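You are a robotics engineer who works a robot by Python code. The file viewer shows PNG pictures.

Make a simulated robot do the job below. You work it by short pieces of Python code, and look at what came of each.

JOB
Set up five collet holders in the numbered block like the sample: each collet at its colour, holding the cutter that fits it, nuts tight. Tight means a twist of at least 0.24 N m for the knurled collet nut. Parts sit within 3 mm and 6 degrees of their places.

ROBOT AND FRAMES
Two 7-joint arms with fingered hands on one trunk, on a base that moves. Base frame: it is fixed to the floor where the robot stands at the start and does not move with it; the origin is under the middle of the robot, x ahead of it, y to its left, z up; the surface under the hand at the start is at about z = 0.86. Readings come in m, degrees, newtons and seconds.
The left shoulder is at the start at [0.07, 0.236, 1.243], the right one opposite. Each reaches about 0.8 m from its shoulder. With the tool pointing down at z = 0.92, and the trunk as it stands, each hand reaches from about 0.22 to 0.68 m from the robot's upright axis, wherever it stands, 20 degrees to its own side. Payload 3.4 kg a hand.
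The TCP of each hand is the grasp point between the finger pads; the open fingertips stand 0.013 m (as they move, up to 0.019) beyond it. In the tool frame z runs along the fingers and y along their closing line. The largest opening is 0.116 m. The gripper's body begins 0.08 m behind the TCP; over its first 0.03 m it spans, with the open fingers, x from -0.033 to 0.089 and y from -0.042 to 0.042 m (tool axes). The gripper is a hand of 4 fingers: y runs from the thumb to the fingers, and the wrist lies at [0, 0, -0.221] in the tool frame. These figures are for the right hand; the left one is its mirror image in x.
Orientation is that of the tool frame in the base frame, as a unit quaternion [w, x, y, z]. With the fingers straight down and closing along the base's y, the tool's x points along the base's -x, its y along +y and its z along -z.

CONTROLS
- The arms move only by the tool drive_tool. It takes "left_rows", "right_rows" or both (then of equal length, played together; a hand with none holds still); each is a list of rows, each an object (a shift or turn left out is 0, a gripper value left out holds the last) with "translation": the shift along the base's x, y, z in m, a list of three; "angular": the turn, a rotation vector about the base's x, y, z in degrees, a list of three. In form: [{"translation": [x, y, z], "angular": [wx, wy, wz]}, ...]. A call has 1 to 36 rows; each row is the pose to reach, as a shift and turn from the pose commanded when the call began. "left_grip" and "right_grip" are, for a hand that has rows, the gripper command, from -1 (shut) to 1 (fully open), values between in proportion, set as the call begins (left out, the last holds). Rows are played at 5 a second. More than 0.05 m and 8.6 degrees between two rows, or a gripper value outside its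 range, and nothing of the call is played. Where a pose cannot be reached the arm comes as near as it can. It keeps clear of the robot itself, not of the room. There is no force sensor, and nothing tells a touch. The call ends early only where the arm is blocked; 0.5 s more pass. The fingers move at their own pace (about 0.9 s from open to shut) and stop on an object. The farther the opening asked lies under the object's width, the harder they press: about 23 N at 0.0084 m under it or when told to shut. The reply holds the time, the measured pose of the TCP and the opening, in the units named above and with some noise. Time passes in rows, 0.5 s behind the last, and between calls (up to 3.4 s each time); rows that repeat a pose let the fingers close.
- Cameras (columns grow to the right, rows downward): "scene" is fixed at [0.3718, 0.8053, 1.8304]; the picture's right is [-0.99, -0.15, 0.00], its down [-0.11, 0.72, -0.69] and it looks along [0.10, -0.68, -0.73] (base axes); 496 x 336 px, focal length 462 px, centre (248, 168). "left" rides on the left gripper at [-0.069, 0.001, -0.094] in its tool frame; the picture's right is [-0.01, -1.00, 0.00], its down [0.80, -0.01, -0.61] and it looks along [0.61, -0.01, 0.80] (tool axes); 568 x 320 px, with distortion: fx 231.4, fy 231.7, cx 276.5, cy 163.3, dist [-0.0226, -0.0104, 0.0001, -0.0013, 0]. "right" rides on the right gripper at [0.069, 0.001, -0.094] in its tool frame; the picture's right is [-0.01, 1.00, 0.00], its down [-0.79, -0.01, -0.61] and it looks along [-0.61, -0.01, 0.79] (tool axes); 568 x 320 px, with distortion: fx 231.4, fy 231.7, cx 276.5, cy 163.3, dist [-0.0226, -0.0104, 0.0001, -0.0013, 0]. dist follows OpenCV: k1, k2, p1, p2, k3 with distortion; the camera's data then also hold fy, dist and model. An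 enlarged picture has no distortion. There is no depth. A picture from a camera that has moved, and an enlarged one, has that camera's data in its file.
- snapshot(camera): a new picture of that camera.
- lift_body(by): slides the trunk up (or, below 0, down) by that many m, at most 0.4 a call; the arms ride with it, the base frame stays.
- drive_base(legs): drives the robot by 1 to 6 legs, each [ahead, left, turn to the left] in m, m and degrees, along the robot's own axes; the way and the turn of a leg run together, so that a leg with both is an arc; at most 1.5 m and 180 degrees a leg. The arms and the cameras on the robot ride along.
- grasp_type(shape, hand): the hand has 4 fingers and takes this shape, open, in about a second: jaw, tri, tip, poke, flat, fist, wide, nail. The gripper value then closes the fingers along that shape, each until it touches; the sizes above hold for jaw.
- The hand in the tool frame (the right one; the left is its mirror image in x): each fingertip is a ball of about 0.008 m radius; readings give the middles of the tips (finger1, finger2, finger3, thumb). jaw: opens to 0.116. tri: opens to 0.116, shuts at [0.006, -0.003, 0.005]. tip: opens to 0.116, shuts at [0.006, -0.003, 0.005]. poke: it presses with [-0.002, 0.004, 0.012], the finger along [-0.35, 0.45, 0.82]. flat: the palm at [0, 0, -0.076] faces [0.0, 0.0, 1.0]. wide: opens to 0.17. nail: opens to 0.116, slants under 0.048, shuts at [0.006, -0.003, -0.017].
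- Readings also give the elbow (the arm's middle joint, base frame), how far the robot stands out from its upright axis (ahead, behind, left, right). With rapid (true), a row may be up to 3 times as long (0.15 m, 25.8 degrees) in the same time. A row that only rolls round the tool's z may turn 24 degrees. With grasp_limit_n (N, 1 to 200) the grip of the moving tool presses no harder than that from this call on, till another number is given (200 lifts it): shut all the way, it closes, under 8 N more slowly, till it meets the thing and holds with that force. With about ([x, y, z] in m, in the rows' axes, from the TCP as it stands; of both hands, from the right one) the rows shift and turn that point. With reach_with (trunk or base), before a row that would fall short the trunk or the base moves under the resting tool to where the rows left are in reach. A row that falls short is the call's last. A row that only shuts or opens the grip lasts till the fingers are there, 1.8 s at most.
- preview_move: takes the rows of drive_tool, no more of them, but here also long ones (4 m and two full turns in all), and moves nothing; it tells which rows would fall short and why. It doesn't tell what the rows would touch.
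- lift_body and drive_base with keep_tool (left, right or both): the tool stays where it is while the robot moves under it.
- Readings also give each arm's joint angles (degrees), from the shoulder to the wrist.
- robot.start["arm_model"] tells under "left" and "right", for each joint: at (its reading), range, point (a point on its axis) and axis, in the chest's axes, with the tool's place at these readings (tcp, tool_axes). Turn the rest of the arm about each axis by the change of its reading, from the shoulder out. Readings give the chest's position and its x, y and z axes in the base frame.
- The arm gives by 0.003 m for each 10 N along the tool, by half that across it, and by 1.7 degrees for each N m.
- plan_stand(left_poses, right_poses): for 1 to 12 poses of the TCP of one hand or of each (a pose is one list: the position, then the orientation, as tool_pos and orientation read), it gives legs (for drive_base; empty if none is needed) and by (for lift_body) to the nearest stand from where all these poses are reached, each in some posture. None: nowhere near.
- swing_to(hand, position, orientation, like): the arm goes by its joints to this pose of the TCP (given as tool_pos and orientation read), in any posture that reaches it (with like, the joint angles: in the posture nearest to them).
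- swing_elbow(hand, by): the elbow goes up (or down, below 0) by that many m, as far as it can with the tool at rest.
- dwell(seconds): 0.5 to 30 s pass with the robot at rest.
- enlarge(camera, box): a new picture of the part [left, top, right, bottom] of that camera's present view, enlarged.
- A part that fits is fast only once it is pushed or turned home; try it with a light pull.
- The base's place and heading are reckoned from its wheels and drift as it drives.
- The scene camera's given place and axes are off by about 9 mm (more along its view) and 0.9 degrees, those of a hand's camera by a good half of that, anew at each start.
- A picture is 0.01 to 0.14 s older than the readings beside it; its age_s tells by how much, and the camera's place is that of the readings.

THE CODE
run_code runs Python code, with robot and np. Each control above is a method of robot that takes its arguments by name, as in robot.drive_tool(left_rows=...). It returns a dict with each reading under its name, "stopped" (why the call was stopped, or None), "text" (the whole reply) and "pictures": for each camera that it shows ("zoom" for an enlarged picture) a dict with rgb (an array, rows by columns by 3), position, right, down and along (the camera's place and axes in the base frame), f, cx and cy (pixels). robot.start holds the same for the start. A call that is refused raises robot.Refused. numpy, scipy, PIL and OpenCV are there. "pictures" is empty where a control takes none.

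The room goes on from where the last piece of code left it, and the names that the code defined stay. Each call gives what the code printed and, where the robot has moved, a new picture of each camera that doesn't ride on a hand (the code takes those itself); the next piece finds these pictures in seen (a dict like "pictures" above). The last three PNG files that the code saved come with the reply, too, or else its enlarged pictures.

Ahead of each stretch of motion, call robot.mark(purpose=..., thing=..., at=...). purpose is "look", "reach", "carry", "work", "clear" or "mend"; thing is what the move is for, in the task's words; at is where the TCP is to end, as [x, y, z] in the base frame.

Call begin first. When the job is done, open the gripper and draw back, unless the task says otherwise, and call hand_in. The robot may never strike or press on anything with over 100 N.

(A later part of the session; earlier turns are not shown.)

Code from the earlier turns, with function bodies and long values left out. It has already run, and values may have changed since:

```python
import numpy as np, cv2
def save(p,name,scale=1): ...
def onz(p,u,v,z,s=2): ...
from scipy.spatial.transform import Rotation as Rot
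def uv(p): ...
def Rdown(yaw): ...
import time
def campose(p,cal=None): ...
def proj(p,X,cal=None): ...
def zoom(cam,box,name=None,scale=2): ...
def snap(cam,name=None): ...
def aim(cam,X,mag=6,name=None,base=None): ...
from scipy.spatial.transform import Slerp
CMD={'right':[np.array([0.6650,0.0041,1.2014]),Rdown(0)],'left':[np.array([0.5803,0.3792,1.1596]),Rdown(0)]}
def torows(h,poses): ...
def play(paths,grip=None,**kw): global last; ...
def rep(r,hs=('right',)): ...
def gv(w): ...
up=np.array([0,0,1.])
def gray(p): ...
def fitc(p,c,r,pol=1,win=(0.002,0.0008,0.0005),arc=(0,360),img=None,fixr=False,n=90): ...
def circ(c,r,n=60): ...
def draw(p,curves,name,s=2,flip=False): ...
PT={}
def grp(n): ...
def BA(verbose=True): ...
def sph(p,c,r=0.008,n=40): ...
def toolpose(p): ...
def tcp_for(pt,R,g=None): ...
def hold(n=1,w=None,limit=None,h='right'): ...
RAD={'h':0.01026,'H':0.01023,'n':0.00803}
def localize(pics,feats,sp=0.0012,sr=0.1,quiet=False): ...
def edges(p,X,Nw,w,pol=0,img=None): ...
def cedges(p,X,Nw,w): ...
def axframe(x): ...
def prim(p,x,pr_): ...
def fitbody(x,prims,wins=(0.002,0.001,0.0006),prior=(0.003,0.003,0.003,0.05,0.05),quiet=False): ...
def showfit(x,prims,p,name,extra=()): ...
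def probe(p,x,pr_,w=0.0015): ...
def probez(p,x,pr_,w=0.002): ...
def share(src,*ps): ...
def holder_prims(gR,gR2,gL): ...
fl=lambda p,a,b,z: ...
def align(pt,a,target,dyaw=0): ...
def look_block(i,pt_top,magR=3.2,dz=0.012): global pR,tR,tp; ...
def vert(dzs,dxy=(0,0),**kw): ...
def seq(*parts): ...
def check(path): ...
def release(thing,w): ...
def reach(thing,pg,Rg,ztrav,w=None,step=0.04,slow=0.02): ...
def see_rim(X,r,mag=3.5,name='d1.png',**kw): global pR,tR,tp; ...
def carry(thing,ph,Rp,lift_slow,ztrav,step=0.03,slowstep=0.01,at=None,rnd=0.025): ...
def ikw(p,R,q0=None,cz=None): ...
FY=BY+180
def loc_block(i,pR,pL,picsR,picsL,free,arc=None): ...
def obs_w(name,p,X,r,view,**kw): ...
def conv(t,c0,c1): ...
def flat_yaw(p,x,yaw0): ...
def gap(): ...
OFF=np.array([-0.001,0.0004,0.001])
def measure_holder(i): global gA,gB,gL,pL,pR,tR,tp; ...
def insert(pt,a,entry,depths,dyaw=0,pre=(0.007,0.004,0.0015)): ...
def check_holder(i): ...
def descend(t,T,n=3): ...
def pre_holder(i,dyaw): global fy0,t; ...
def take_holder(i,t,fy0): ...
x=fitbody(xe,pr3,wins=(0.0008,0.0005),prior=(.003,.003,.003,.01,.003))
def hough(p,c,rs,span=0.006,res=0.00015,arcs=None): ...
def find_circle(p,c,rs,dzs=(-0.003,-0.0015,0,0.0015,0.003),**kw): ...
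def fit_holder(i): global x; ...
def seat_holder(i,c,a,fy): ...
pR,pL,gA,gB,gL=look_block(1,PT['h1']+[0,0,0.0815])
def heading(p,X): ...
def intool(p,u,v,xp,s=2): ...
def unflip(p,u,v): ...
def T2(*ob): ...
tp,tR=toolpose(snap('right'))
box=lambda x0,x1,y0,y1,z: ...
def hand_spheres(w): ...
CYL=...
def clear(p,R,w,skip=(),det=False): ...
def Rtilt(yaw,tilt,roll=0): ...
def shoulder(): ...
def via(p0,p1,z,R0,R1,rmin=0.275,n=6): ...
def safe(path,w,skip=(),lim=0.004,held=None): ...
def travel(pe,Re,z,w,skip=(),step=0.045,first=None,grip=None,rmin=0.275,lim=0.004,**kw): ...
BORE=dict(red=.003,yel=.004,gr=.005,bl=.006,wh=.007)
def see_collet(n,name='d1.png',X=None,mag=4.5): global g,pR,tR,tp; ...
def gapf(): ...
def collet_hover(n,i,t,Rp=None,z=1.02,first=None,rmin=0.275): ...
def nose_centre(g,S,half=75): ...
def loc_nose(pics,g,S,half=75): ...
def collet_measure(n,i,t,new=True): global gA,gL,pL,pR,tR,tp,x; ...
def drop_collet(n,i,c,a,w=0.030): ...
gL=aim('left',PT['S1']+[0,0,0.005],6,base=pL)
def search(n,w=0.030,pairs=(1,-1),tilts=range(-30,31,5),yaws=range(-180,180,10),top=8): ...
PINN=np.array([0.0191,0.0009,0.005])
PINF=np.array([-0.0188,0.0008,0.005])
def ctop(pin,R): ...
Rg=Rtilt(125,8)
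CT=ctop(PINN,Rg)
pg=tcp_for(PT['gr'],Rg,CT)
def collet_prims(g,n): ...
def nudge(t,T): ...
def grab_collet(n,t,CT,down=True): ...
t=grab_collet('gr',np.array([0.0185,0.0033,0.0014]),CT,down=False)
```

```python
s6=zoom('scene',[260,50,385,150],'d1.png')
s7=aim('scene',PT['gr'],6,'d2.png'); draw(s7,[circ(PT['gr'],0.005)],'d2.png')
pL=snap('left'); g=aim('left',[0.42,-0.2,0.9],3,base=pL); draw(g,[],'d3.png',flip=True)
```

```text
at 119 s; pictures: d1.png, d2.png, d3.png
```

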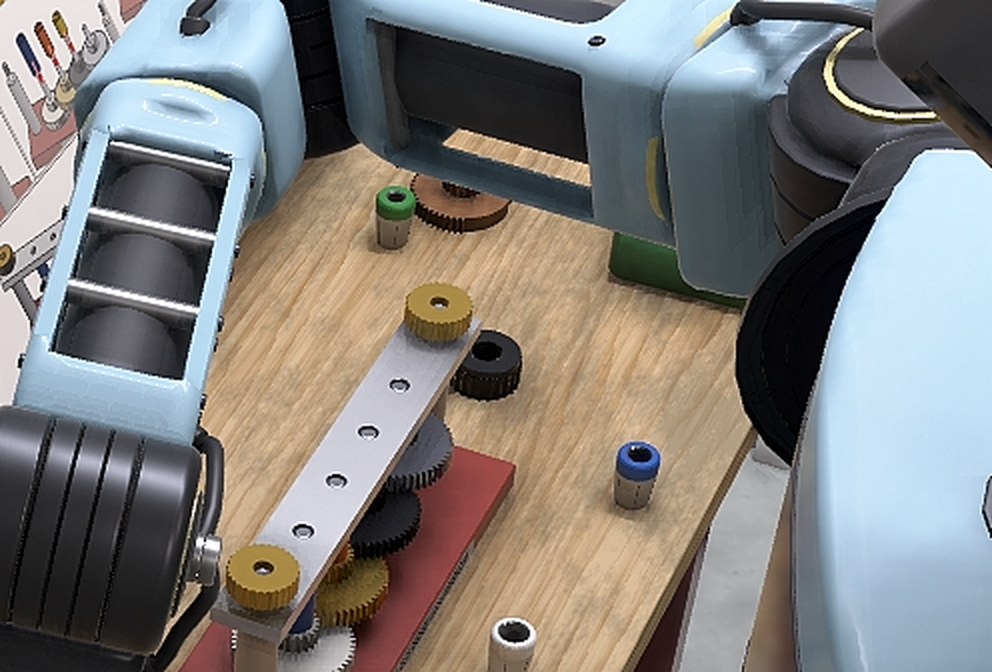

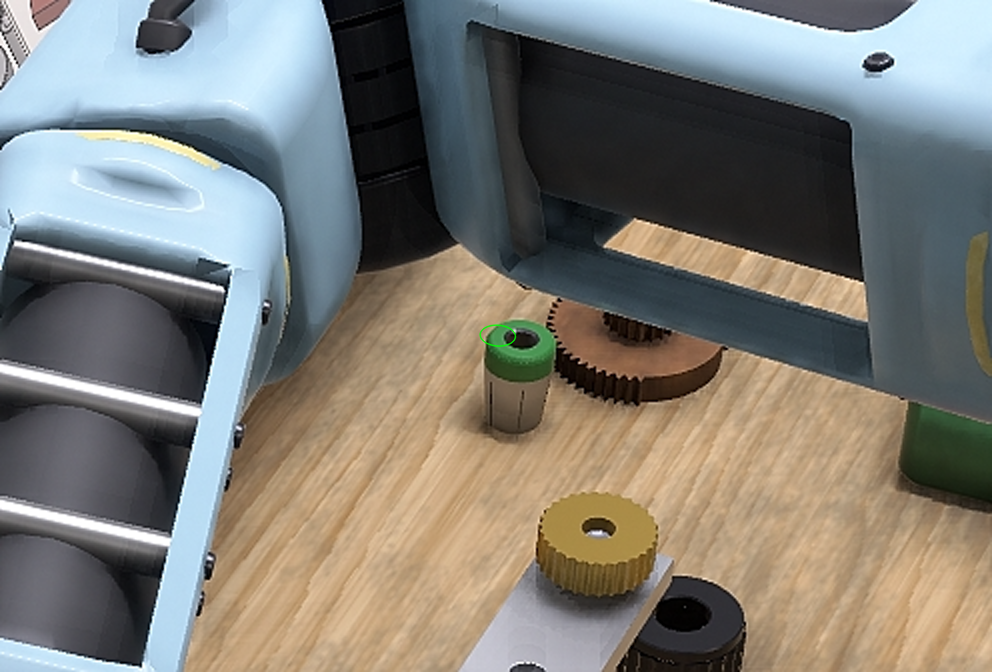

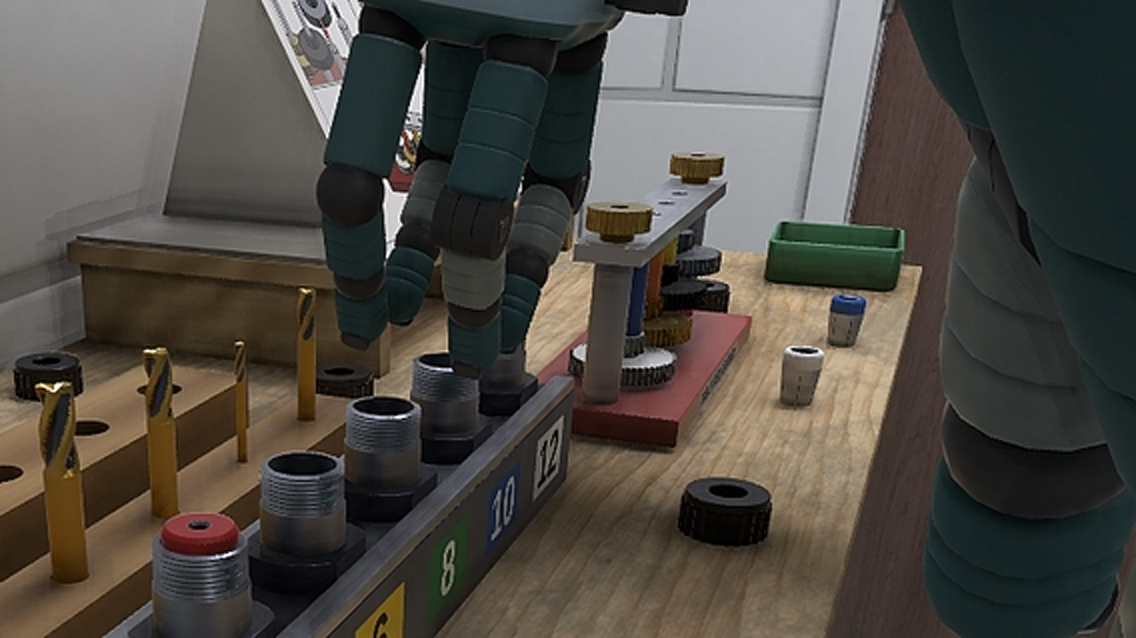

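```python
c,rr,e,k=fitc(s7,onz(s7,521,338,0.8909),0.005,win=(0.001,0.0006)); print(c)
PT['gr']=np.array([0.3705,-0.5098,0.8895])+np.r_[(c-[0.3712,-0.5067,0])[:2],0]; print(PT['gr'],uv(PT['gr'])); CYL['gr']=(*uv(PT['gr'])[:2],.0105,.891)
CYL['gear']=(.4885,-.4135,.029,.872); CYL['pinion']=(.4885,-.4135,.012,.885)
search('gr',w=0.030,pairs=(-1,),tilts=(-10,-5,0,5,10),yaws=range(-180,180,10),top=8)
for yaw in range(-40,30,10):
    R=Rtilt(yaw,0); p=np.r_[PT['gr'][:2],0.885]-R@[-.019,0,.005]; print(yaw,clear(p,R,0.03,('gr',),True))
```

```text
[ 0.3649 -0.5086  0.8909]
[ 0.3642 -0.5117  0.8895] [ 0.5084 -0.3688  0.8895]
(6.1, -1, -70, -10) [('gear', 6.1), ('stand', 6.3), ('table', 8.4)] (array([ 58.8, 110. , -97. ,  86.4, -83.7,  47.7, 136.4]), np.float64(0.0))
(6.0, -1, -20, 10) [('gear', 6.0), ('pinion', 8.6), ('table', 15.0)] (array([ 63.8,  96.4, -97. ,  60.6, -73.4,  72.6,  70.5]), np.float64(0.0))
(6.0, -1, -20, 5) [('gear', 6.0), ('pinion', 8.3), ('table', 15.0)] (array([ 62.3, 100.7, -97. ,  66.4, -71.6,  66.1,  70.9]), np.float64(0.0))
(6.0, -1, -20, 0) [('gear', 6.0), ('pinion', 7.9), ('table', 15.0)] (array([ 60. , 104.5, -97. ,  71.3, -69. ,  59. ,  70.3]), np.float64(0.0))
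(6.0, -1, -60, 0) [('gear', 6.0), ('pinion', 6.5), ('stand', 7.0)] (array([ 61.3, 104.7, -97. ,  73.8, -71.3,  59.3, 113.4]), np.float64(0.0))
(6.0, -1, -60, -5) [('gear', 6.0), ('pinion', 6.8), ('stand', 10.0)] (array([ 59.7, 108.1, -97. ,  80.3, -75.3,  52.4, 118. ]), np.float64(0.0))
(6.0, -1, -60, -10) [('gear', 6.0), ('pinion', 7.0), ('table', 8.4)] (array([ 57.3, 110.8, -97. ,  86.1, -80.1,  45.4, 123.4]), np.float64(0.0))
(5.9, -1, -30, 10) [('pinion', 5.9), ('gear', 6.0), ('table', 15.0)] (array([ 63.5,  96. , -97. ,  59.5, -71.2,  73.1,  79. ]), np.float64(0.0))
-40 [('pinion', 3.9), ('gear', 5.0), ('table', 14.0)]
-30 [('gear', 5.0), ('pinion', 5.1), ('table', 14.0)]
-20 [('gear', 5.0), ('pinion', 7.5), ('table', 14.0)]
-10 [('pinion', 0.8), ('gear', 5.0), ('table', 14.0)]
0 [('pinion', -6.1), ('gear', 5.0), ('table', 14.0)]
10 [('pinion', -8.0), ('gear', 5.0), ('table', 14.0)]
20 [('pinion', -8.0), ('gear', 5.0), ('stand', 8.6)]
at 119 s; pictures: none, as the robot has not moved
```

```python
def split(R):
    y=np.degrees(np.arctan2(R[1,1],R[0,1]))-90
    return y,Rdown(y).T@R
def via(p0,p1,z,R0,R1,rmin=0.275,n=8,turn=None):
    s=shoulder()[:2]; y0,T0=split(R0); y1,T1=split(R1); dy=(y1-y0+180)%360-180
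    if turn is not None: dy+=360*round((turn-dy)/360)
    sl=Slerp([0,1],Rot.from_matrix([T0,T1])); F=np.linspace(0,1,50); a0=np.array(p0[:2]); a1=np.array(p1[:2]); P=[(1-f)*a0+f*a1 for f in F]
    lim=min(rmin,np.linalg.norm(a0-s),np.linalg.norm(a1-s))
    d=a1-a0; nn=np.array([d[1],-d[0]])/max(np.linalg.norm(d),1e-6); nn*=np.sign(nn@(P[25]-s))
    for b in np.arange(0,0.3,0.005):
        if min(np.linalg.norm(q+nn*b*4*f*(1-f)-s) for q,f in zip(P,F))>=lim-1e-3: break
    out=[]
    for f in np.linspace(0,1,n+1)[1:]:
        q=(1-f)*a0+f*a1+nn*b*4*f*(1-f); out.append(([q[0],q[1],z],Rdown(y0+dy*f)@sl(f).as_matrix()))
    return out
def travel(pe,Re,z,w,skip=(),step=0.045,first=None,grip=None,rmin=0.275,lim=0.004,turn=None,astep=8.0,**kw):
    p0,R0=CMD['right']; parts=[]
    if first: parts.append(([(p0+[0,0,first[0]],None)],dict(step=first[1],ease=False)))
    up_=[([p0[0],p0[1],z],None)] if z>p0[2]+(first[0] if first else 0)+0.002 else []
    parts.append((up_+via(p0,pe,z,R0,Re,rmin,turn=turn)+[(pe,Re)],dict(step=step,rnd=0.025,astep=astep)))
    path=seq(*parts); safe(path,w,skip,lim)
    if len(path)>36: raise RuntimeError('too many rows')
    check(path); return play({'right':path},None if grip is None else {'right':gv(grip)},**kw)
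# rows are rotation vectors from the call's start: test whether turns beyond 180 degrees are taken
OFF[:]=[-0.0025,-0.0015,0]
Rg=Rdown(-21); CT=ctop(PINF,Rg); pg=tcp_for(PT['gr'],Rg,CT)
robot.mark(purpose='mend',thing='green collet',at=pg.tolist())
travel(pg+[0,0,0.028],Rg,1.0,0.030,skip=('gr',),turn=-180,grip=0.030)
t=see_collet('gr'); save(pR,'r.png',2)
```

```text
clearance (0.0178, 'knobL', array([ 0.459, -0.144,  1.   ])) rows 27
right hand would fall short: row 25, 26, 27 (row 25: joint 7 at its end (1 is at the shoulder); short by 0.01 m and 115.0 degrees; another posture of the arm reaches the last pose; with reach_with the robot looks for a place from which the rows are in reach)
right fingertips at the last pose, as now bent (base frame): [[0.335, -0.484, 0.915], [0.371, -0.498, 0.914], [0.36, -0.526, 0.915], [0.325, -0.512, 0.914]]
Traceback (most recent call last):
  File "code79", line 29, in <module>
    travel(pg+[0,0,0.028],Rg,1.0,0.030,skip=('gr',),turn=-180,grip=0.030)
    ~~~~~~^^^^^^^^^^^^^^^^^^^^^^^^^^^^^^^^^^^^^^^^^^^^^^^^^^^^^^^^^^^^^^^
  File "code79", line 24, in travel
    check(path); return play({'right':path},None if grip is None else {'right':gv(grip)},**kw)
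    ~~~~~^^^^^^
  File "code35", line 10, in check
    if not t.startswith('every row'): print(t); raise RuntimeError('not in reach')
                                                ^^^^^^^^^^^^^^^^^^^^^^^^^^^^^^^^^^
RuntimeError: not in reach
at 119 s; pictures: scene
```

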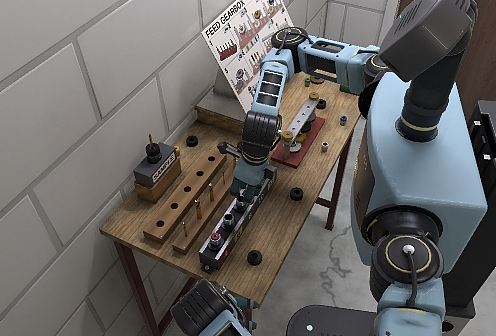

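```python
def torows(h,poses):
    p0,R0=CMD[h]; out=[]; prev=np.zeros(3)
    for p,R in poses:
        rv=Rot.from_matrix(R@R0.T).as_rotvec(degrees=True); n=np.linalg.norm(rv)
        if n>1e-6: rv=min((rv,rv-360*rv/n),key=lambda v:np.linalg.norm(v-prev))
        prev=rv; out.append({'translation':[float(x) for x in p-p0],'angular':[float(x) for x in rv]})
    return out
travel(pg+[0,0,0.028],Rg,1.0,0.030,skip=('gr',),turn=-180,grip=0.030)
t=see_collet('gr'); save(pR,'r.png',2)
```

```text
clearance (0.0178, 'knobL', array([ 0.459, -0.144,  1.   ])) rows 27
t=125.6 right pos [ 0.3474 -0.5078  0.919 ] err mm [-1.5 -3.6  1.2] deg [0.04 0.23 0.13] w 0.0292 q [73.4, 108.3, -99.7, 74.0, -77.3, 67.2, 73.7] chest z 1.2418
   tips [[0.019, 0.0229, 0.005], [-0.0197, 0.0237, 0.0046], [-0.0193, -0.0229, 0.0033], [0.0201, -0.0221, 0.0051]]
top [ 0.3647 -0.5117  0.8902] tilt deg [-0. -0.] res mm [(0.04, 48), (-0.02, 22), (0.4, 23), (-0.1, 20), (-0.2, 20)]
in tool [-18.2    2.75  27.29] seen-cmd [-0.0021 -0.0035 -0.0003]
at 126 s; pictures: scene, d1.png, r.png
```

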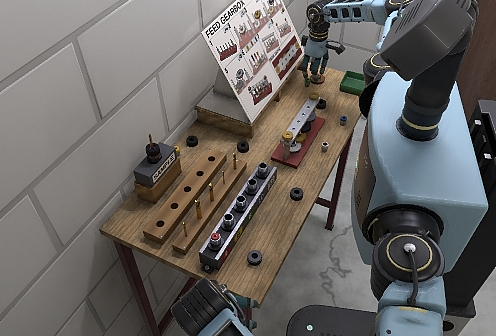

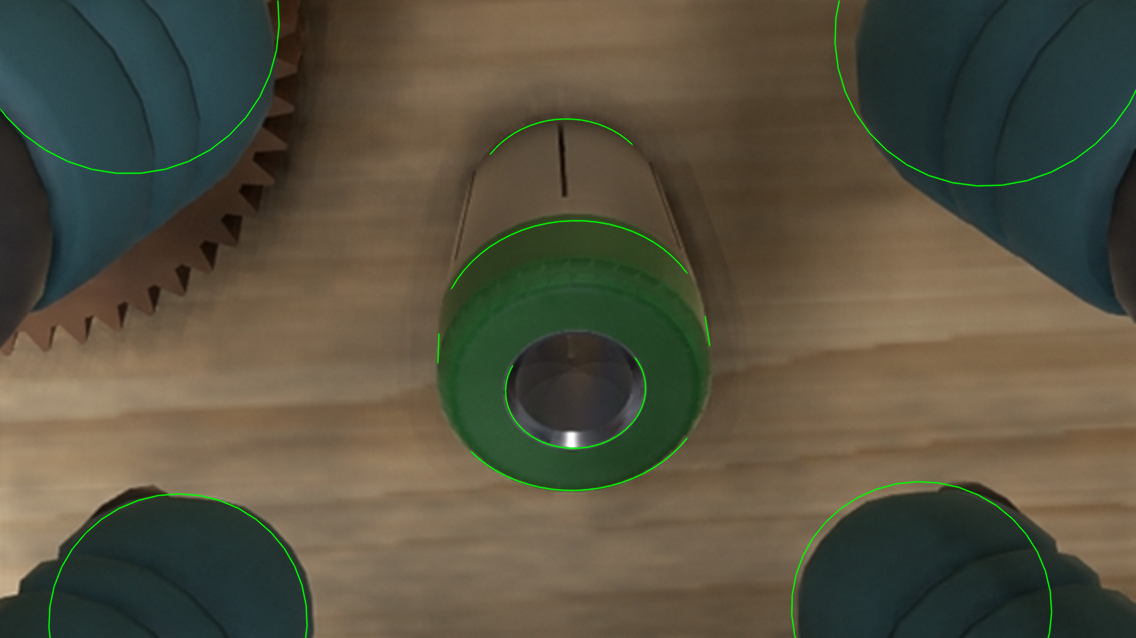

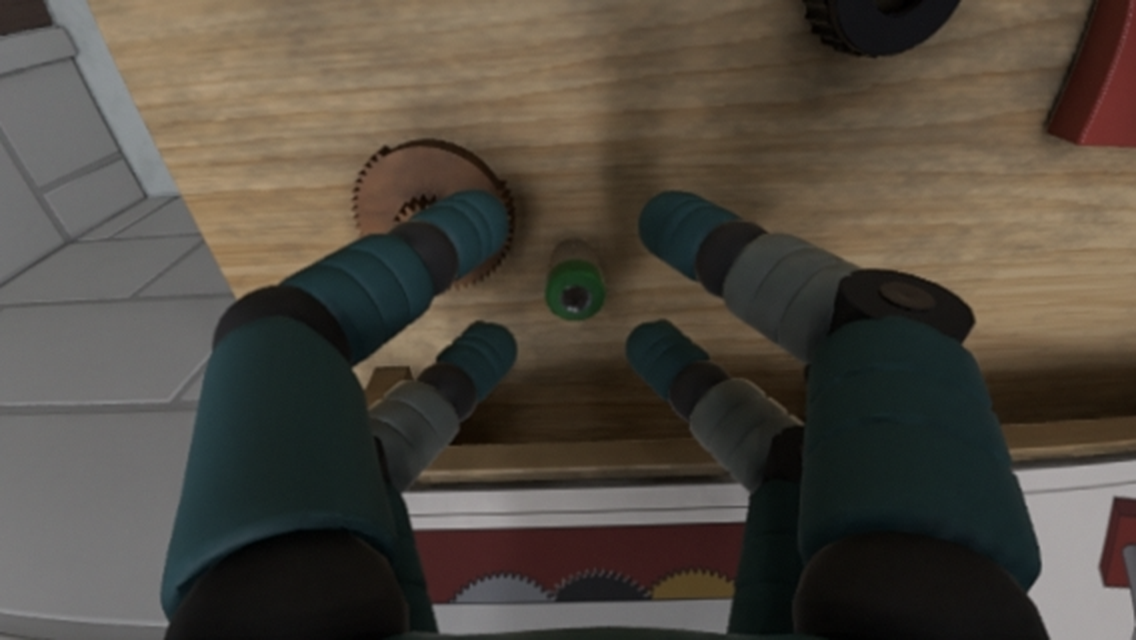

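```python
def collet_prims(g,n): return [(g,('arc',0,BORE[n],60,300)),(g,('arc',0.0012,.0097,125,235)),(g,('arc',.008,.0099,-60,60)),(g,('arc',.028,.0075,-50,50)),(g,('sil',.003,.007,.0099,.0099,1)),(g,('sil',.003,.007,.0099,.0099,-1))]
NAME=dict(red='red',yel='yellow',gr='green',bl='blue',wh='white')
def lift_collet(n,i,t):
    robot.mark(purpose='carry',thing=NAME[n]+' collet',at=(PT['S%d'%i]+[0,0,0.013]).tolist())
    X=tp+tR@t; vert([0.004,0.012,0.024]); print('far',gapf(),'near',gap())
    t2=see_collet(n,X=X+[0,0,0.024],mag=3.5); return t2
t=see_collet('gr')
t=grab_collet('gr',t,CT)
t=lift_collet('gr',3,t)
```

```text
top [ 0.3649 -0.5118  0.8899] tilt deg [ 0. -0.] res mm [(0.06, 48), (-0.03, 22), (0.05, 24), (-0.1, 20), (-0.15, 20)]
in tool [-18.44   2.75  27.61] seen-cmd [-0.0021 -0.0035 -0.0003]
t=126.7 right pos [ 0.3476 -0.5033  0.8921] err mm [-1.6 -1.   1.6] deg [0.13 0.09 0.13] w 0.0292 q [72.3, 106.0, -104.2, 72.7, -74.7, 62.2, 73.2] chest z 1.2418
   tips [[0.019, 0.0229, 0.005], [-0.0197, 0.0237, 0.0046], [-0.0193, -0.0229, 0.0033], [0.0201, -0.0221, 0.0051]]
top [ 0.3651 -0.5114  0.89  ] tilt deg [-0.  0.] res mm [(-0.02, 48), (0.09, 22), (0.05, 24), (-0.03, 20), (-0.2, 20)]
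in tool [-19.78  -0.18   0.02] seen-cmd [-0.0025 -0.0019 -0.0004]
miss [-0.98 -0.98 -0.28]
t=128.1 right pos [ 0.3475 -0.5033  0.8923] err mm [-1.7 -1.   1.8] deg [0.02 0.11 0.13] w 0.0131 q [72.3, 106.1, -104.1, 72.8, -74.8, 62.1, 73.2] chest z 1.2418
   tips [[0.019, 0.0146, 0.0043], [-0.019, 0.0158, 0.0053], [-0.0188, -0.0164, 0.005], [0.0194, -0.0147, 0.0048]]
far 16.2 near 13.3
t=129.4 right pos [ 0.3475 -0.5036  0.9152] err mm [-1.7 -1.3  0.7] deg [0.04 0.23 0.27] w 0.0138 q [71.9, 108.4, -99.5, 74.8, -76.7, 66.0, 73.9] chest z 1.2418
   tips [[0.0191, 0.015, 0.0042], [-0.019, 0.0158, 0.0053], [-0.0189, -0.0148, 0.005], [0.0194, -0.0147, 0.0048]]
far 14.6 near 13.7
top [ 0.3662 -0.5096  0.9135] tilt deg [-0.  0.] res mm [(-0.01, 48), (0.09, 22), (0.02, 24), (-0.31, 20), (-0.01, 20)]
in tool [-20.1    1.46   0.5 ] seen-cmd [-0.0023 -0.0016 -0.0005]
at 129 s; pictures: scene, d3.png, d1.png
```

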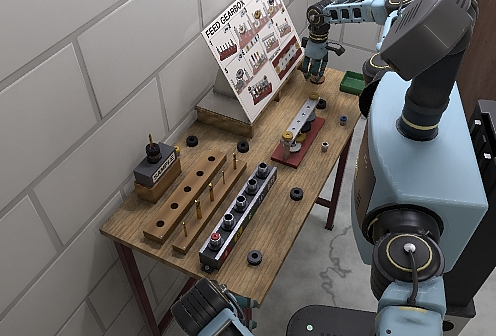

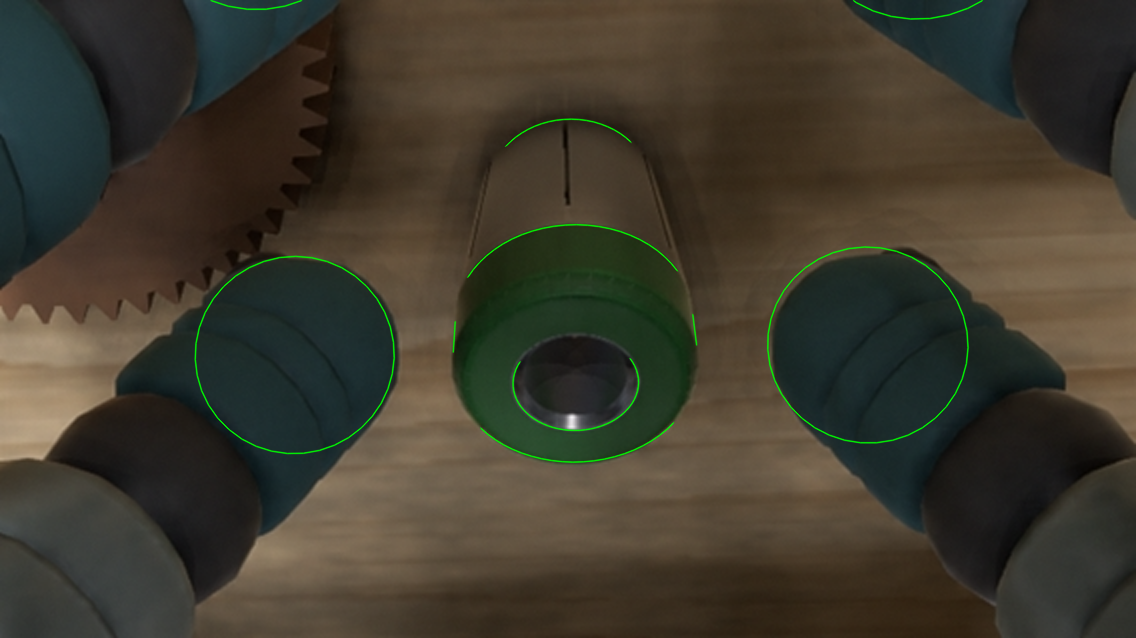

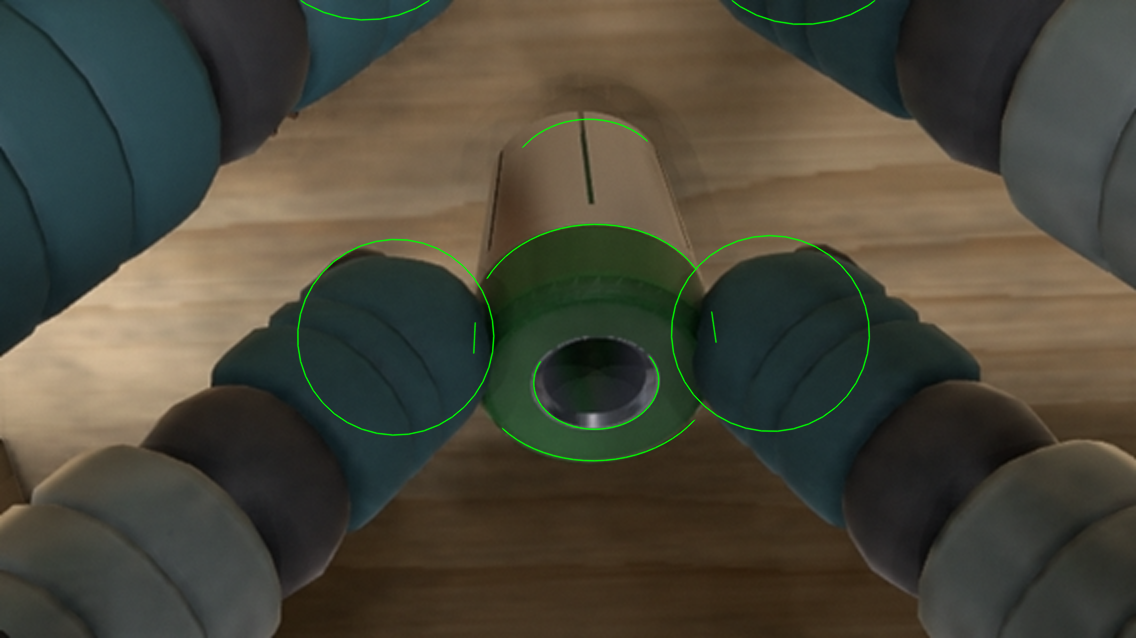

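```python
collet_hover('gr',3,t,Rdown(10)); print(gapf())
c,a=collet_measure('gr',3,t)
```

```text
clearance (0.0223, 'S3', array([0.482, 0.076, 0.972])) rows 21
t=135.0 right pos [0.4821 0.0738 0.9739] err mm [-0.2 -2.4  1.4] deg [ 0.1   0.12 -0.02] w 0.0137 q [74.2, 46.1, -83.4, 127.4, -101.7, 92.5, 160.4] chest z 1.2416
   tips [[0.0191, 0.015, 0.0042], [-0.0189, 0.0151, 0.0038], [-0.0194, -0.0161, 0.0049], [0.0194, -0.0147, 0.0048]]
15.2
nose shift [ 0.   -0.15  0.  ]
loc left [-0. -0.  0.] [ 0.72 -0.18  0.72] res [0. 0.]
top [0.502  0.0777 0.9726] tilt deg [ 1.21 -6.72] res mm [(-0.05, 48), (-0.29, 15), (-0.07, 20), (0.01, 20), (0.1, 19), (0.28, 19), (-0.13, 13)]
bottom-rim mm [ 0.37 -0.51  7.07] top in tool [-20.2   0.1   1.3] seen-cmd [-0.0001 -0.0021  0.0014]
at 135 s; pictures: scene, d1.png, d2.png
```

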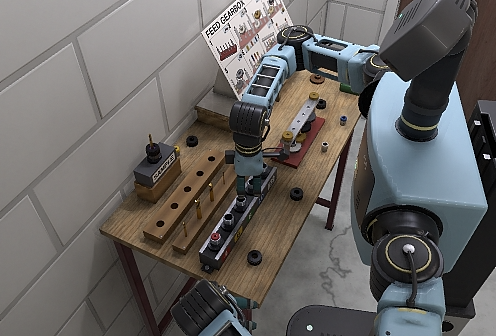

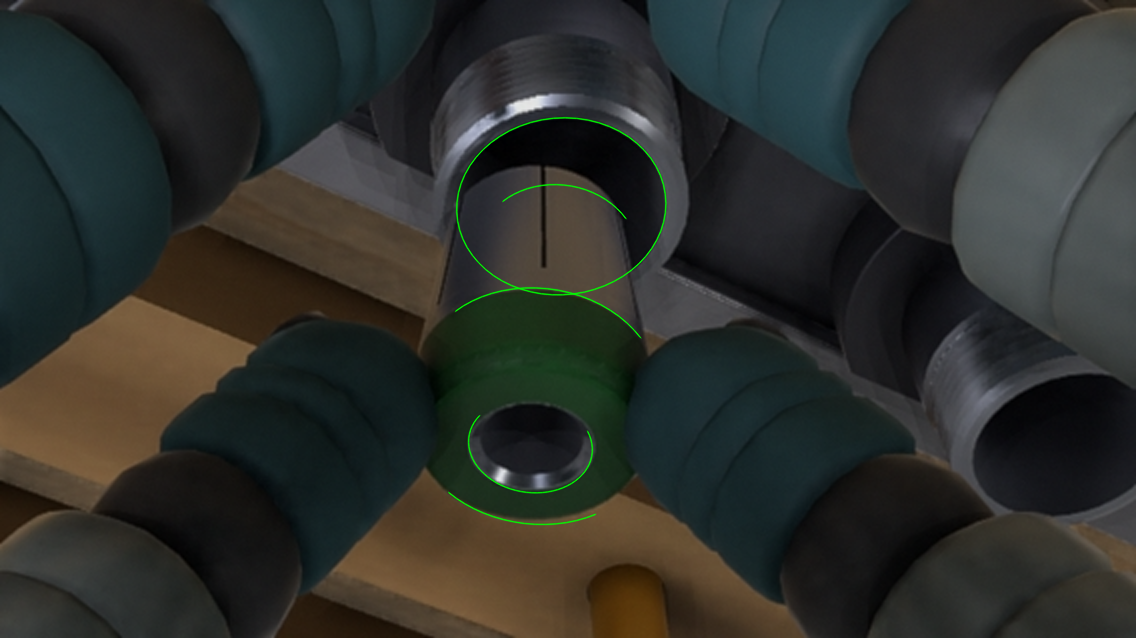

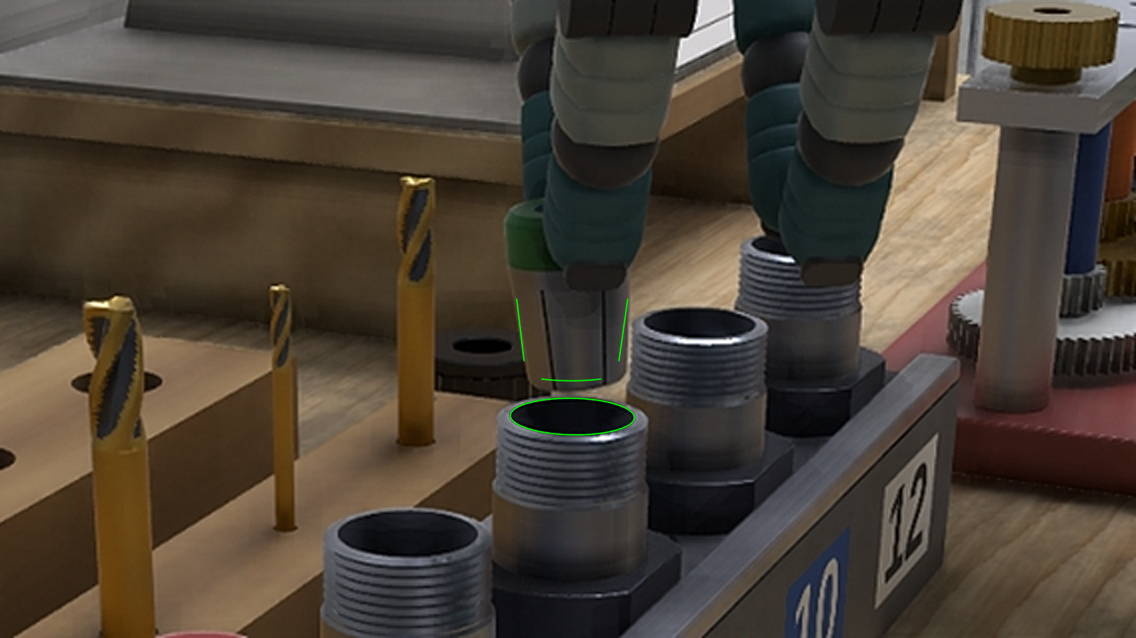

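```python
def grads(p,sig=1.5):
    k='gr%.1f'%sig
    if k not in p:
        im=cv2.GaussianBlur(np.sqrt(p['rgb'].astype(np.float32)+6),(0,0),sig); p[k]=(cv2.Sobel(im,cv2.CV_32F,1,0)/8,cv2.Sobel(im,cv2.CV_32F,0,1)/8)
    return p[k]
def escore(x,prims,sig,cams):
    s=0
    for (p,pr_),(o,R) in zip(prims,cams):
        X,N=prim(p,x,pr_,o); Y=(X-o)@R; m=Y[:,:2]/Y[:,2:]*p['f']+[p['cx'],p['cy']]; tg=np.gradient(m,axis=0); tg/=np.linalg.norm(tg,axis=1)[:,None]+1e-9
        gx,gy=grads(p,sig); H,W=gx.shape[:2]; i=np.clip(np.round(m[:,1]).astype(int),0,H-1); j=np.clip(np.round(m[:,0]).astype(int),0,W-1)
        s+=np.sqrt(np.linalg.norm(gx[i,j]*tg[:,1:]-gy[i,j]*tg[:,:1],axis=1)).mean()
    return s
def prim(p,x,pr_,o=None):
    c,a=axframe(x); o=campose(p)[0] if o is None else o; e1=(o-c)-a*((o-c)@a); D=np.linalg.norm(e1); e1/=D; e2=np.array([a[1]*e1[2]-a[2]*e1[1],a[2]*e1[0]-a[0]*e1[2],a[0]*e1[1]-a[1]*e1[0]])
    if pr_[0]=='arc':
        t=np.radians(np.linspace(pr_[3],pr_[4],max(8,int(abs(pr_[4]-pr_[3])/5)))); N=np.cos(t)[:,None]*e1+np.sin(t)[:,None]*e2
        return c-a*pr_[1]+pr_[2]*N,N
    d=np.linspace(pr_[1],pr_[2],20); r=np.linspace(pr_[3],pr_[4],20); hh=(o-c)@a+d; sl=(pr_[4]-pr_[3])/(pr_[2]-pr_[1])
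    ct=np.clip((r-sl*hh)/D,-1,1); N=ct[:,None]*e1+pr_[5]*np.sqrt(1-ct**2)[:,None]*e2
    return c-a*d[:,None]+r[:,None]*N,N
from scipy.optimize import differential_evolution
def coarse(x0,prims,span,sig=2.0,pop=14,it=45):
    cams=[campose(p) for p,_ in prims]; x0=np.array(x0,float)
    s=differential_evolution(lambda x:-escore(x,prims,sig,cams),[(a-b,a+b) for a,b in zip(x0,span)],popsize=pop,maxiter=it,tol=1e-4,seed=1,polish=False,x0=x0); return s.x
def collet_measure(n,i,t,new=True):
    global pR,pL,tp,tR,gA,gL,x
    S=PT['S%d'%i]
    if new: pR=snap('right'); pL=snap('left'); gA=aim('right',S+[0,0,0.018],3.5,base=pR); gL=aim('left',S+[0,0,0.015],6,base=pL)
    loc_nose([pR,gA],gA,S); localize([pL,gL],[(gL,S,RAD['H'],dict(fixr=True))],sp=0.002,sr=0.03)
    tp,tR=toolpose(pR); top=tp+tR@t
    pr_=[(gA,('arc',0,BORE[n],60,300)),(gA,('arc',0.0012,.0097,140,220)),(gA,('arc',.008,.0099,-50,50)),(gA,('arc',.028,.0075,-50,50)),(gL,('sil',.016,.026,.009,.00775,1)),(gL,('sil',.016,.026,.009,.00775,-1)),(gL,('arc',.028,.0073,-40,40))]
    x=coarse(np.r_[top,0,0],pr_,[.0025,.0025,.0025,.12,.12])
    x=fitbody(x,pr_,wins=(0.0006,0.0005),prior=(.002,.002,.002,.03,.03)); c,a=axframe(x)
    print('bottom-rim mm',((c-a*0.028-S)*1000).round(2),'top in tool',(tR.T@(c-tp)*1000).round(1),'seen-cmd',tp-CMD['right'][0])
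    showfit(x,pr_,gA,'d1.png',[circ(S,RAD['H'])]); showfit(x,pr_,gL,'d2.png',[circ(S,RAD['H'])]); return c,a
t0=time.time(); c,a=collet_measure('gr',3,t,new=False); print(time.time()-t0)
```

```text
nose shift [0. 0. 0.]
loc left [-0.  0. -0.] [-0.   -0.    0.01] res [-0.  0.]
top [0.5035 0.0782 0.9711] tilt deg [ 7.07 -1.15] res mm [(0.11, 48), (0.2, 16), (0.3, 19), (0.04, 20), (0.23, 20), (0.26, 19), (0.05, 16)]
bottom-rim mm [-0.96 -2.69  5.56] top in tool [-21.7   0.3   2.8] seen-cmd [-0.0001 -0.0021  0.0014]
8.320990562438965
at 135 s; pictures: d1.png, d2.png
```

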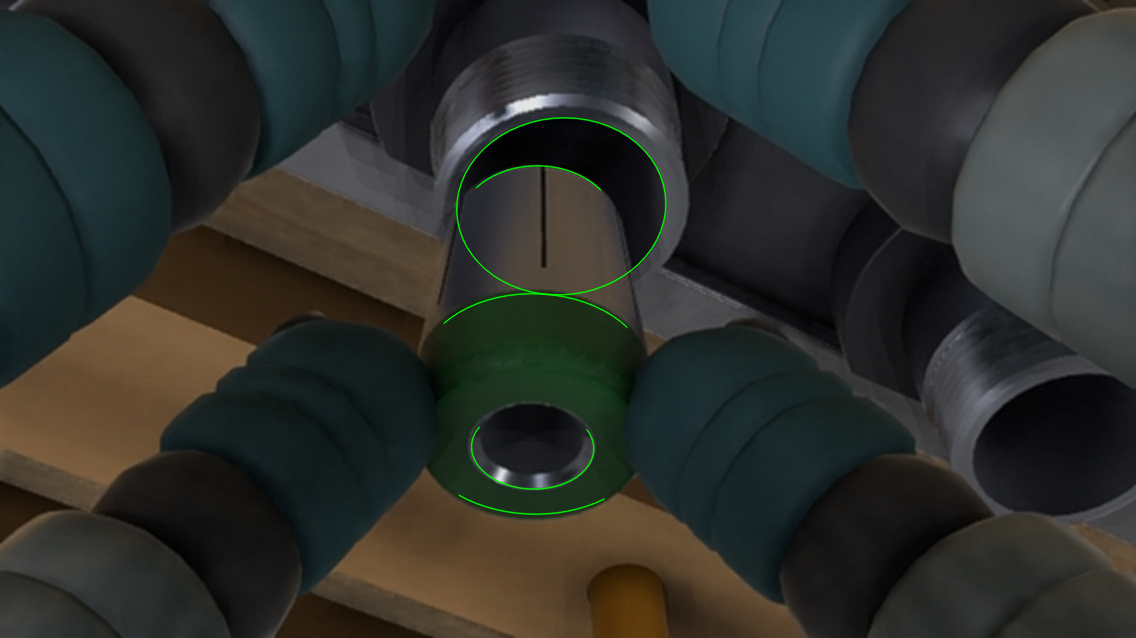

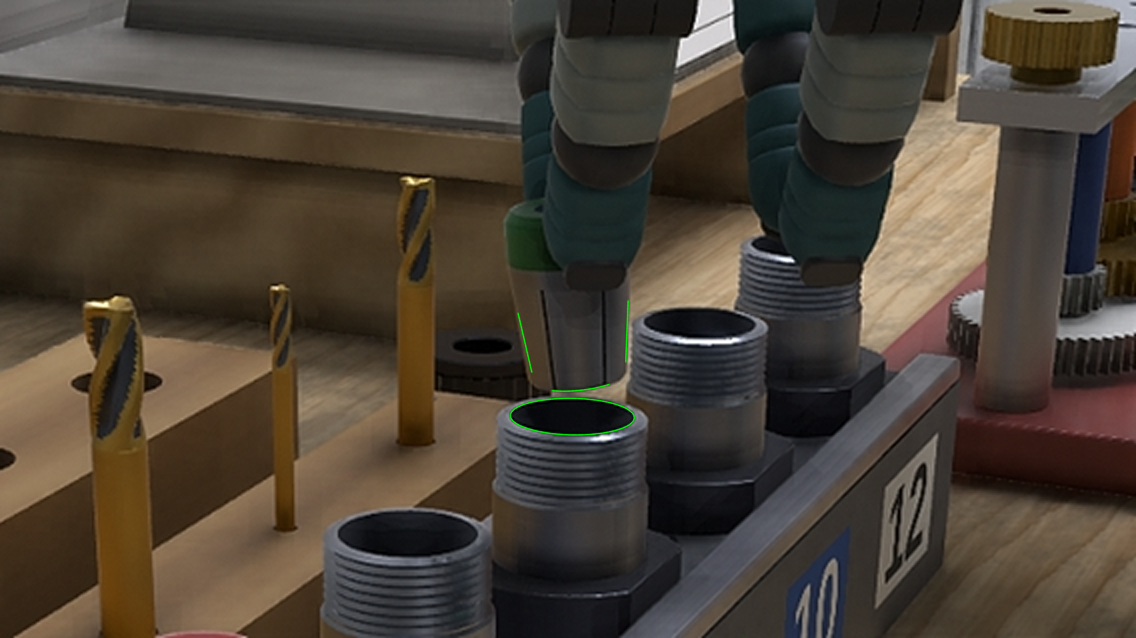

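```python
def drop_collet(n,i,c,a,w=0.030):
    S=PT['S%d'%i]; b=c-a*0.028; ang=np.degrees(np.arccos(a[2])); assert np.linalg.norm((b-S)[:2])<0.0045 and ang<12
    a2=up if ang<1.5 else (0.85*a+0.15*up)/np.linalg.norm(0.85*a+0.15*up)
    pre=(0.003,) if ang<3 else (0.005,0.0025)
    pn,Rn=align(b,a2,S); path=[(pn+[0,0,d],Rn) for d in pre]+[(pn-[0,0,d/1000],Rn) for d in (3,9,13,15)]
    if ang>=3:
        p0,R0=CMD['right']; path[0]=((p0+path[0][0])/2*[1,1,0]+path[0][0]*[0,0,1],Slerp([0,1],Rot.from_matrix([R0,Rn]))(0.6).as_matrix())
    play({'right':path}); release(NAME[n]+' collet',w); CYL['S%d'%i]=(*uv(S)[:2],.013,.942)
    pL=snap('left'); gL=aim('left',S+[0,0,0.005],6,base=pL); draw(gL,[],'d3.png',flip=True)
    pR=snap('right'); aim('right',S,3.5,'d1.png',base=pR)
drop_collet('gr',3,c,a)
```

```text
t=136.5 right pos [0.479  0.0769 0.9503] err mm [-1.4 -2.5  0.4] deg [-0.35  0.1  -0.03] w 0.0131 q [72.0, 45.3, -87.5, 130.7, -112.4, 91.0, 165.0] chest z 1.2416
   tips [[0.0191, 0.015, 0.0042], [-0.0186, 0.0155, 0.0052], [-0.019, -0.0149, 0.0052], [0.0194, -0.0147, 0.0048]]
t=137.4 right pos [0.4791 0.0768 0.9505] err mm [-1.3 -2.6  0.6] deg [-0.11  0.01 -0.01] w 0.0294 q [72.1, 45.4, -87.5, 130.8, -112.4, 91.0, 165.0] chest z 1.2416
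   tips [[0.0192, 0.0235, 0.0048], [-0.0185, 0.0218, 0.0041], [-0.0185, -0.0233, 0.0041], [0.0195, -0.0231, 0.0055]]
at 137 s; pictures: scene, d3.png, d1.png
```

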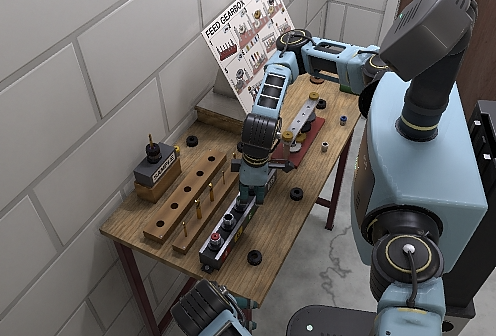

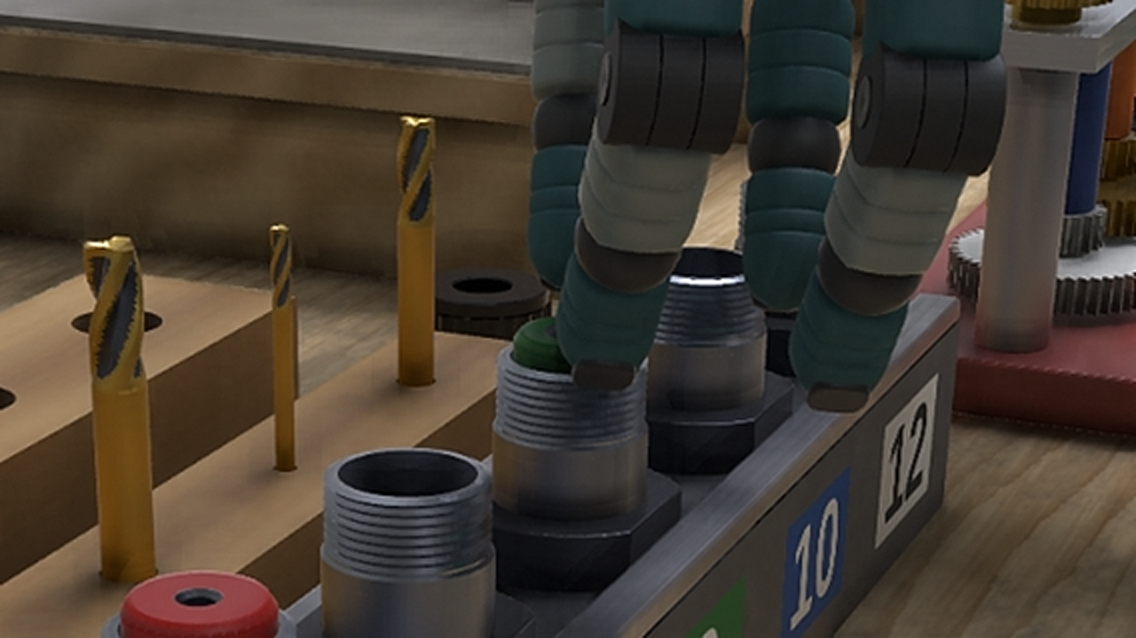

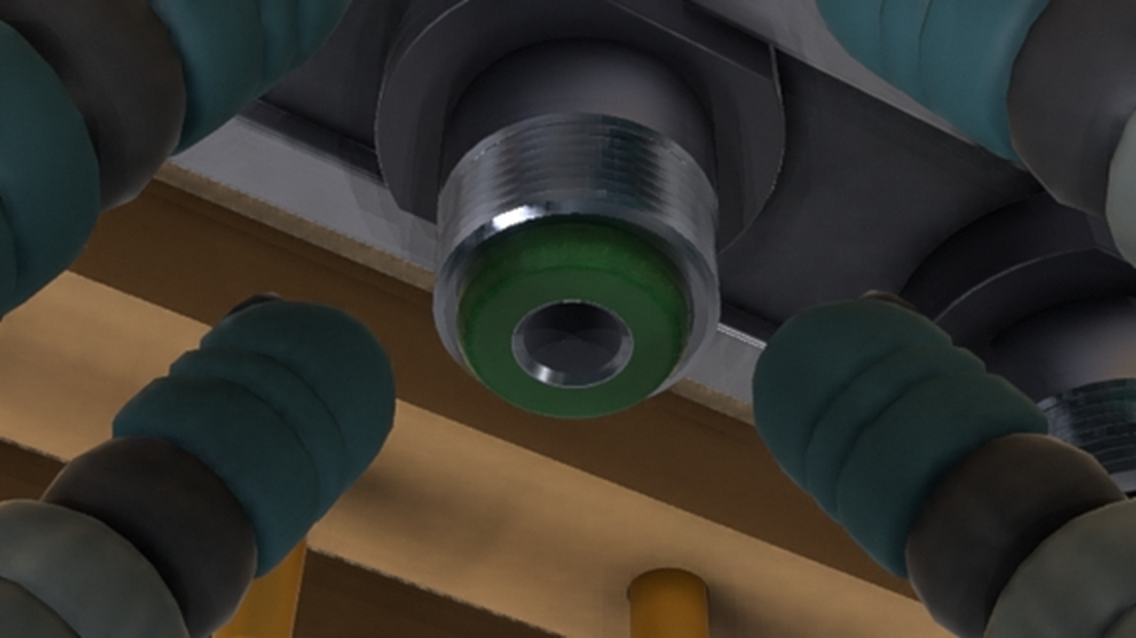

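```python
PINF=np.array([-0.0183,0.0008,0.005])
def grab_collet(n,t,CT,down=True,w=0.0135):
    X=tp+tR@t
    if down: descend(t,CT)
    t2=see_collet(n,X=X,mag=3.5,name='d3.png'); print('miss',((t2-CT)*1000).round(2))
    assert np.abs(t2-CT).max()<0.0045
    if abs((t2-CT)[0])>0.0011 or abs((t2-CT)[1])>0.0016 or abs((t2-CT)[2])>0.002:
        X=tp+tR@t2; nudge(t2,CT); t2=see_collet(n,X=X,mag=3.5,name='d3.png'); print('miss',((t2-CT)*1000).round(2)); assert np.abs(t2-CT).max()<0.002
    hold(2,w=w); print('far',gapf(),'near',gap()); return t2
s7=aim('scene',PT['bl'],6); print(fitc(s7,onz(s7,*((proj(s7,PT['bl'])+.5)*2-.5),0.8885),0.006,win=(0.003,0.001,0.0006)))
for yaw in (-30,-20,-10,0,10):
    R=Rdown(yaw); p=np.r_[PT['bl'][:2],0.885]-R@PINF; print(yaw,clear(p,R,0.03,('bl',),True),ikw(p,R,[60,130,-97,120,-80,60,90]))
OFF[:]=[-0.002,-0.0025,0]
Rg=Rdown(-12); CT=ctop(PINF,Rg); pg=tcp_for(PT['bl'],Rg,CT)
robot.mark(purpose='reach',thing='blue collet',at=pg.tolist())
travel(pg+[0,0,0.028],Rg,1.0,0.030,skip=('bl','S3'))
t=see_collet('bl'); save(pR,'r.png',2)
```

```text
(array([ 0.2418, -0.3255,  0.8885]), np.float64(0.005162103822106309), 0.11898913840152799, 90)
-30 [('table', 14.0), ('gears', 37.2), ('gbase', 41.2)] (array([ 27.5, 133.7, -97. , 127.9, -81.3,  22.7, 105.3]), np.float64(0.0))
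-20 [('table', 14.0), ('gbase', 44.9), ('gears', 45.3)] (array([ 27.1, 133.7, -97. , 127.3, -79.8,  22.4,  93.7]), np.float64(0.0))
-10 [('table', 14.0), ('gbase', 48.7), ('gplate', 48.9)] (array([ 26.9, 133.6, -97. , 126.7, -78.3,  22.3,  82.2]), np.float64(0.0))
0 [('table', 14.0), ('gplate', 48.5), ('knobR', 49.7)] (array([ 27. , 133.4, -97. , 126. , -77.1,  22.4,  70.8]), np.float64(0.0))
10 [('table', 14.0), ('gbase', 46.0), ('gplate', 48.9)] (array([ 27.2, 133.2, -97. , 125.3, -76.1,  22.8,  59.7]), np.float64(0.0))
clearance (0.0154, 'knobR', array([ 0.335, -0.281,  1.   ])) rows 17
right hand would fall short: row 13, 14, 15, 16 (row 13: joint 2 at its end (1 is at the shoulder); short by 0.003 m and 0.0 degrees; another posture of the arm reaches the last pose; with reach_with the robot looks for a place from which the rows are in reach)
right fingertips at the last pose, as now bent (base frame): [[0.211, -0.296, 0.913], [0.248, -0.305, 0.914], [0.238, -0.349, 0.914], [0.201, -0.341, 0.913]]
Traceback (most recent call last):
  File "code85", line 17, in <module>
    travel(pg+[0,0,0.028],Rg,1.0,0.030,skip=('bl','S3'))
    ~~~~~~^^^^^^^^^^^^^^^^^^^^^^^^^^^^^^^^^^^^^^^^^^^^^^
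  File "code79", line 24, in travel
    check(path); return play({'right':path},None if grip is None else {'right':gv(grip)},**kw)
    ~~~~~^^^^^^
  File "code35", line 10, in check
    if not t.startswith('every row'): print(t); raise RuntimeError('not in reach')
                                                ^^^^^^^^^^^^^^^^^^^^^^^^^^^^^^^^^^
RuntimeError: not in reach
at 137 s; pictures: scene, 376_zoom.png
```

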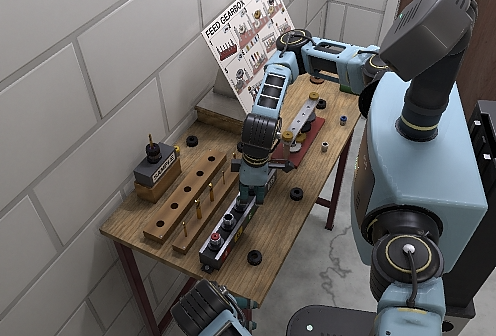

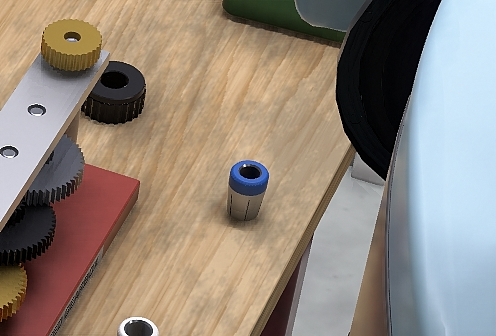

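```python
robot.mark(purpose='reach',thing='blue collet',at=pg.tolist())
r=robot.lift_body(by=0.175,keep_tool='left'); last=r; print(r['text'])
CMD['right'][0]=CMD['right'][0]+[0,0,0.175]; rep(r,('right','left'))
```

```text
t: 140.5
left_tool_pos: [0.4889, 0.4242, 1.0137]
left_orientation: [0.148, 0.719, -0.66, 0.159]
left_grip_width: 0.1159
left_shape: jaw
left_fingertips: [[-0.0192, 0.0656, 0.0045], [0.0193, 0.0661, 0.0053], [0.0185, -0.0659, 0.0051], [-0.0192, -0.0661, 0.0048]]
left_joint angles: [66.4, 75.9, -103.5, 115.6, -90.5, 42.7, 37.1]
left_elbow: [0.281, 0.6865, 1.3749]
right_tool_pos: [0.4802, 0.0777, 1.126]
right_orientation: [0.051, -0.087, 0.995, -0.016]
right_grip_width: 0.0294
right_shape: tri
right_fingertips: [[0.0188, 0.0221, 0.0036], [-0.0194, 0.0237, 0.0052], [-0.0191, -0.0232, 0.0044], [0.0195, -0.0231, 0.0055]]
right_joint angles: [71.8, 45.3, -87.7, 130.7, -112.8, 90.8, 165.0]
right_elbow: [0.4008, -0.2176, 1.3501]
trunk travel left (down, up): [-0.925, 0.015]
robot x, y, heading: [0.1266, 0.1914, -0.0]
stands out: [0.439, 0.263, 0.562, 0.471]
chest position: [0.1311, 0.1939, 1.4183]
chest axes: [[1.0, -0.0009, -0.0021], [0.0009, 1.0, -0.0006], [0.0021, 0.0006, 1.0]]
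t=140.5 right pos [0.4802 0.0777 1.126 ] err mm [-0.2 -1.7  1.1] deg [-0.34 -0.01 -0.02] w 0.0294 q [71.8, 45.3, -87.7, 130.7, -112.8, 90.8, 165.0] chest z 1.4183
   tips [[0.0188, 0.0221, 0.0036], [-0.0194, 0.0237, 0.0052], [-0.0191, -0.0232, 0.0044], [0.0195, -0.0231, 0.0055]]
t=140.5 left pos [0.4889 0.4242 1.0137] err mm [-2.2  2.5 -0.3] deg [-0.11  0.16 -0.14] w 0.1159 q [66.4, 75.9, -103.5, 115.6, -90.5, 42.7, 37.1] chest z 1.4183
at 140 s; pictures: scene
```

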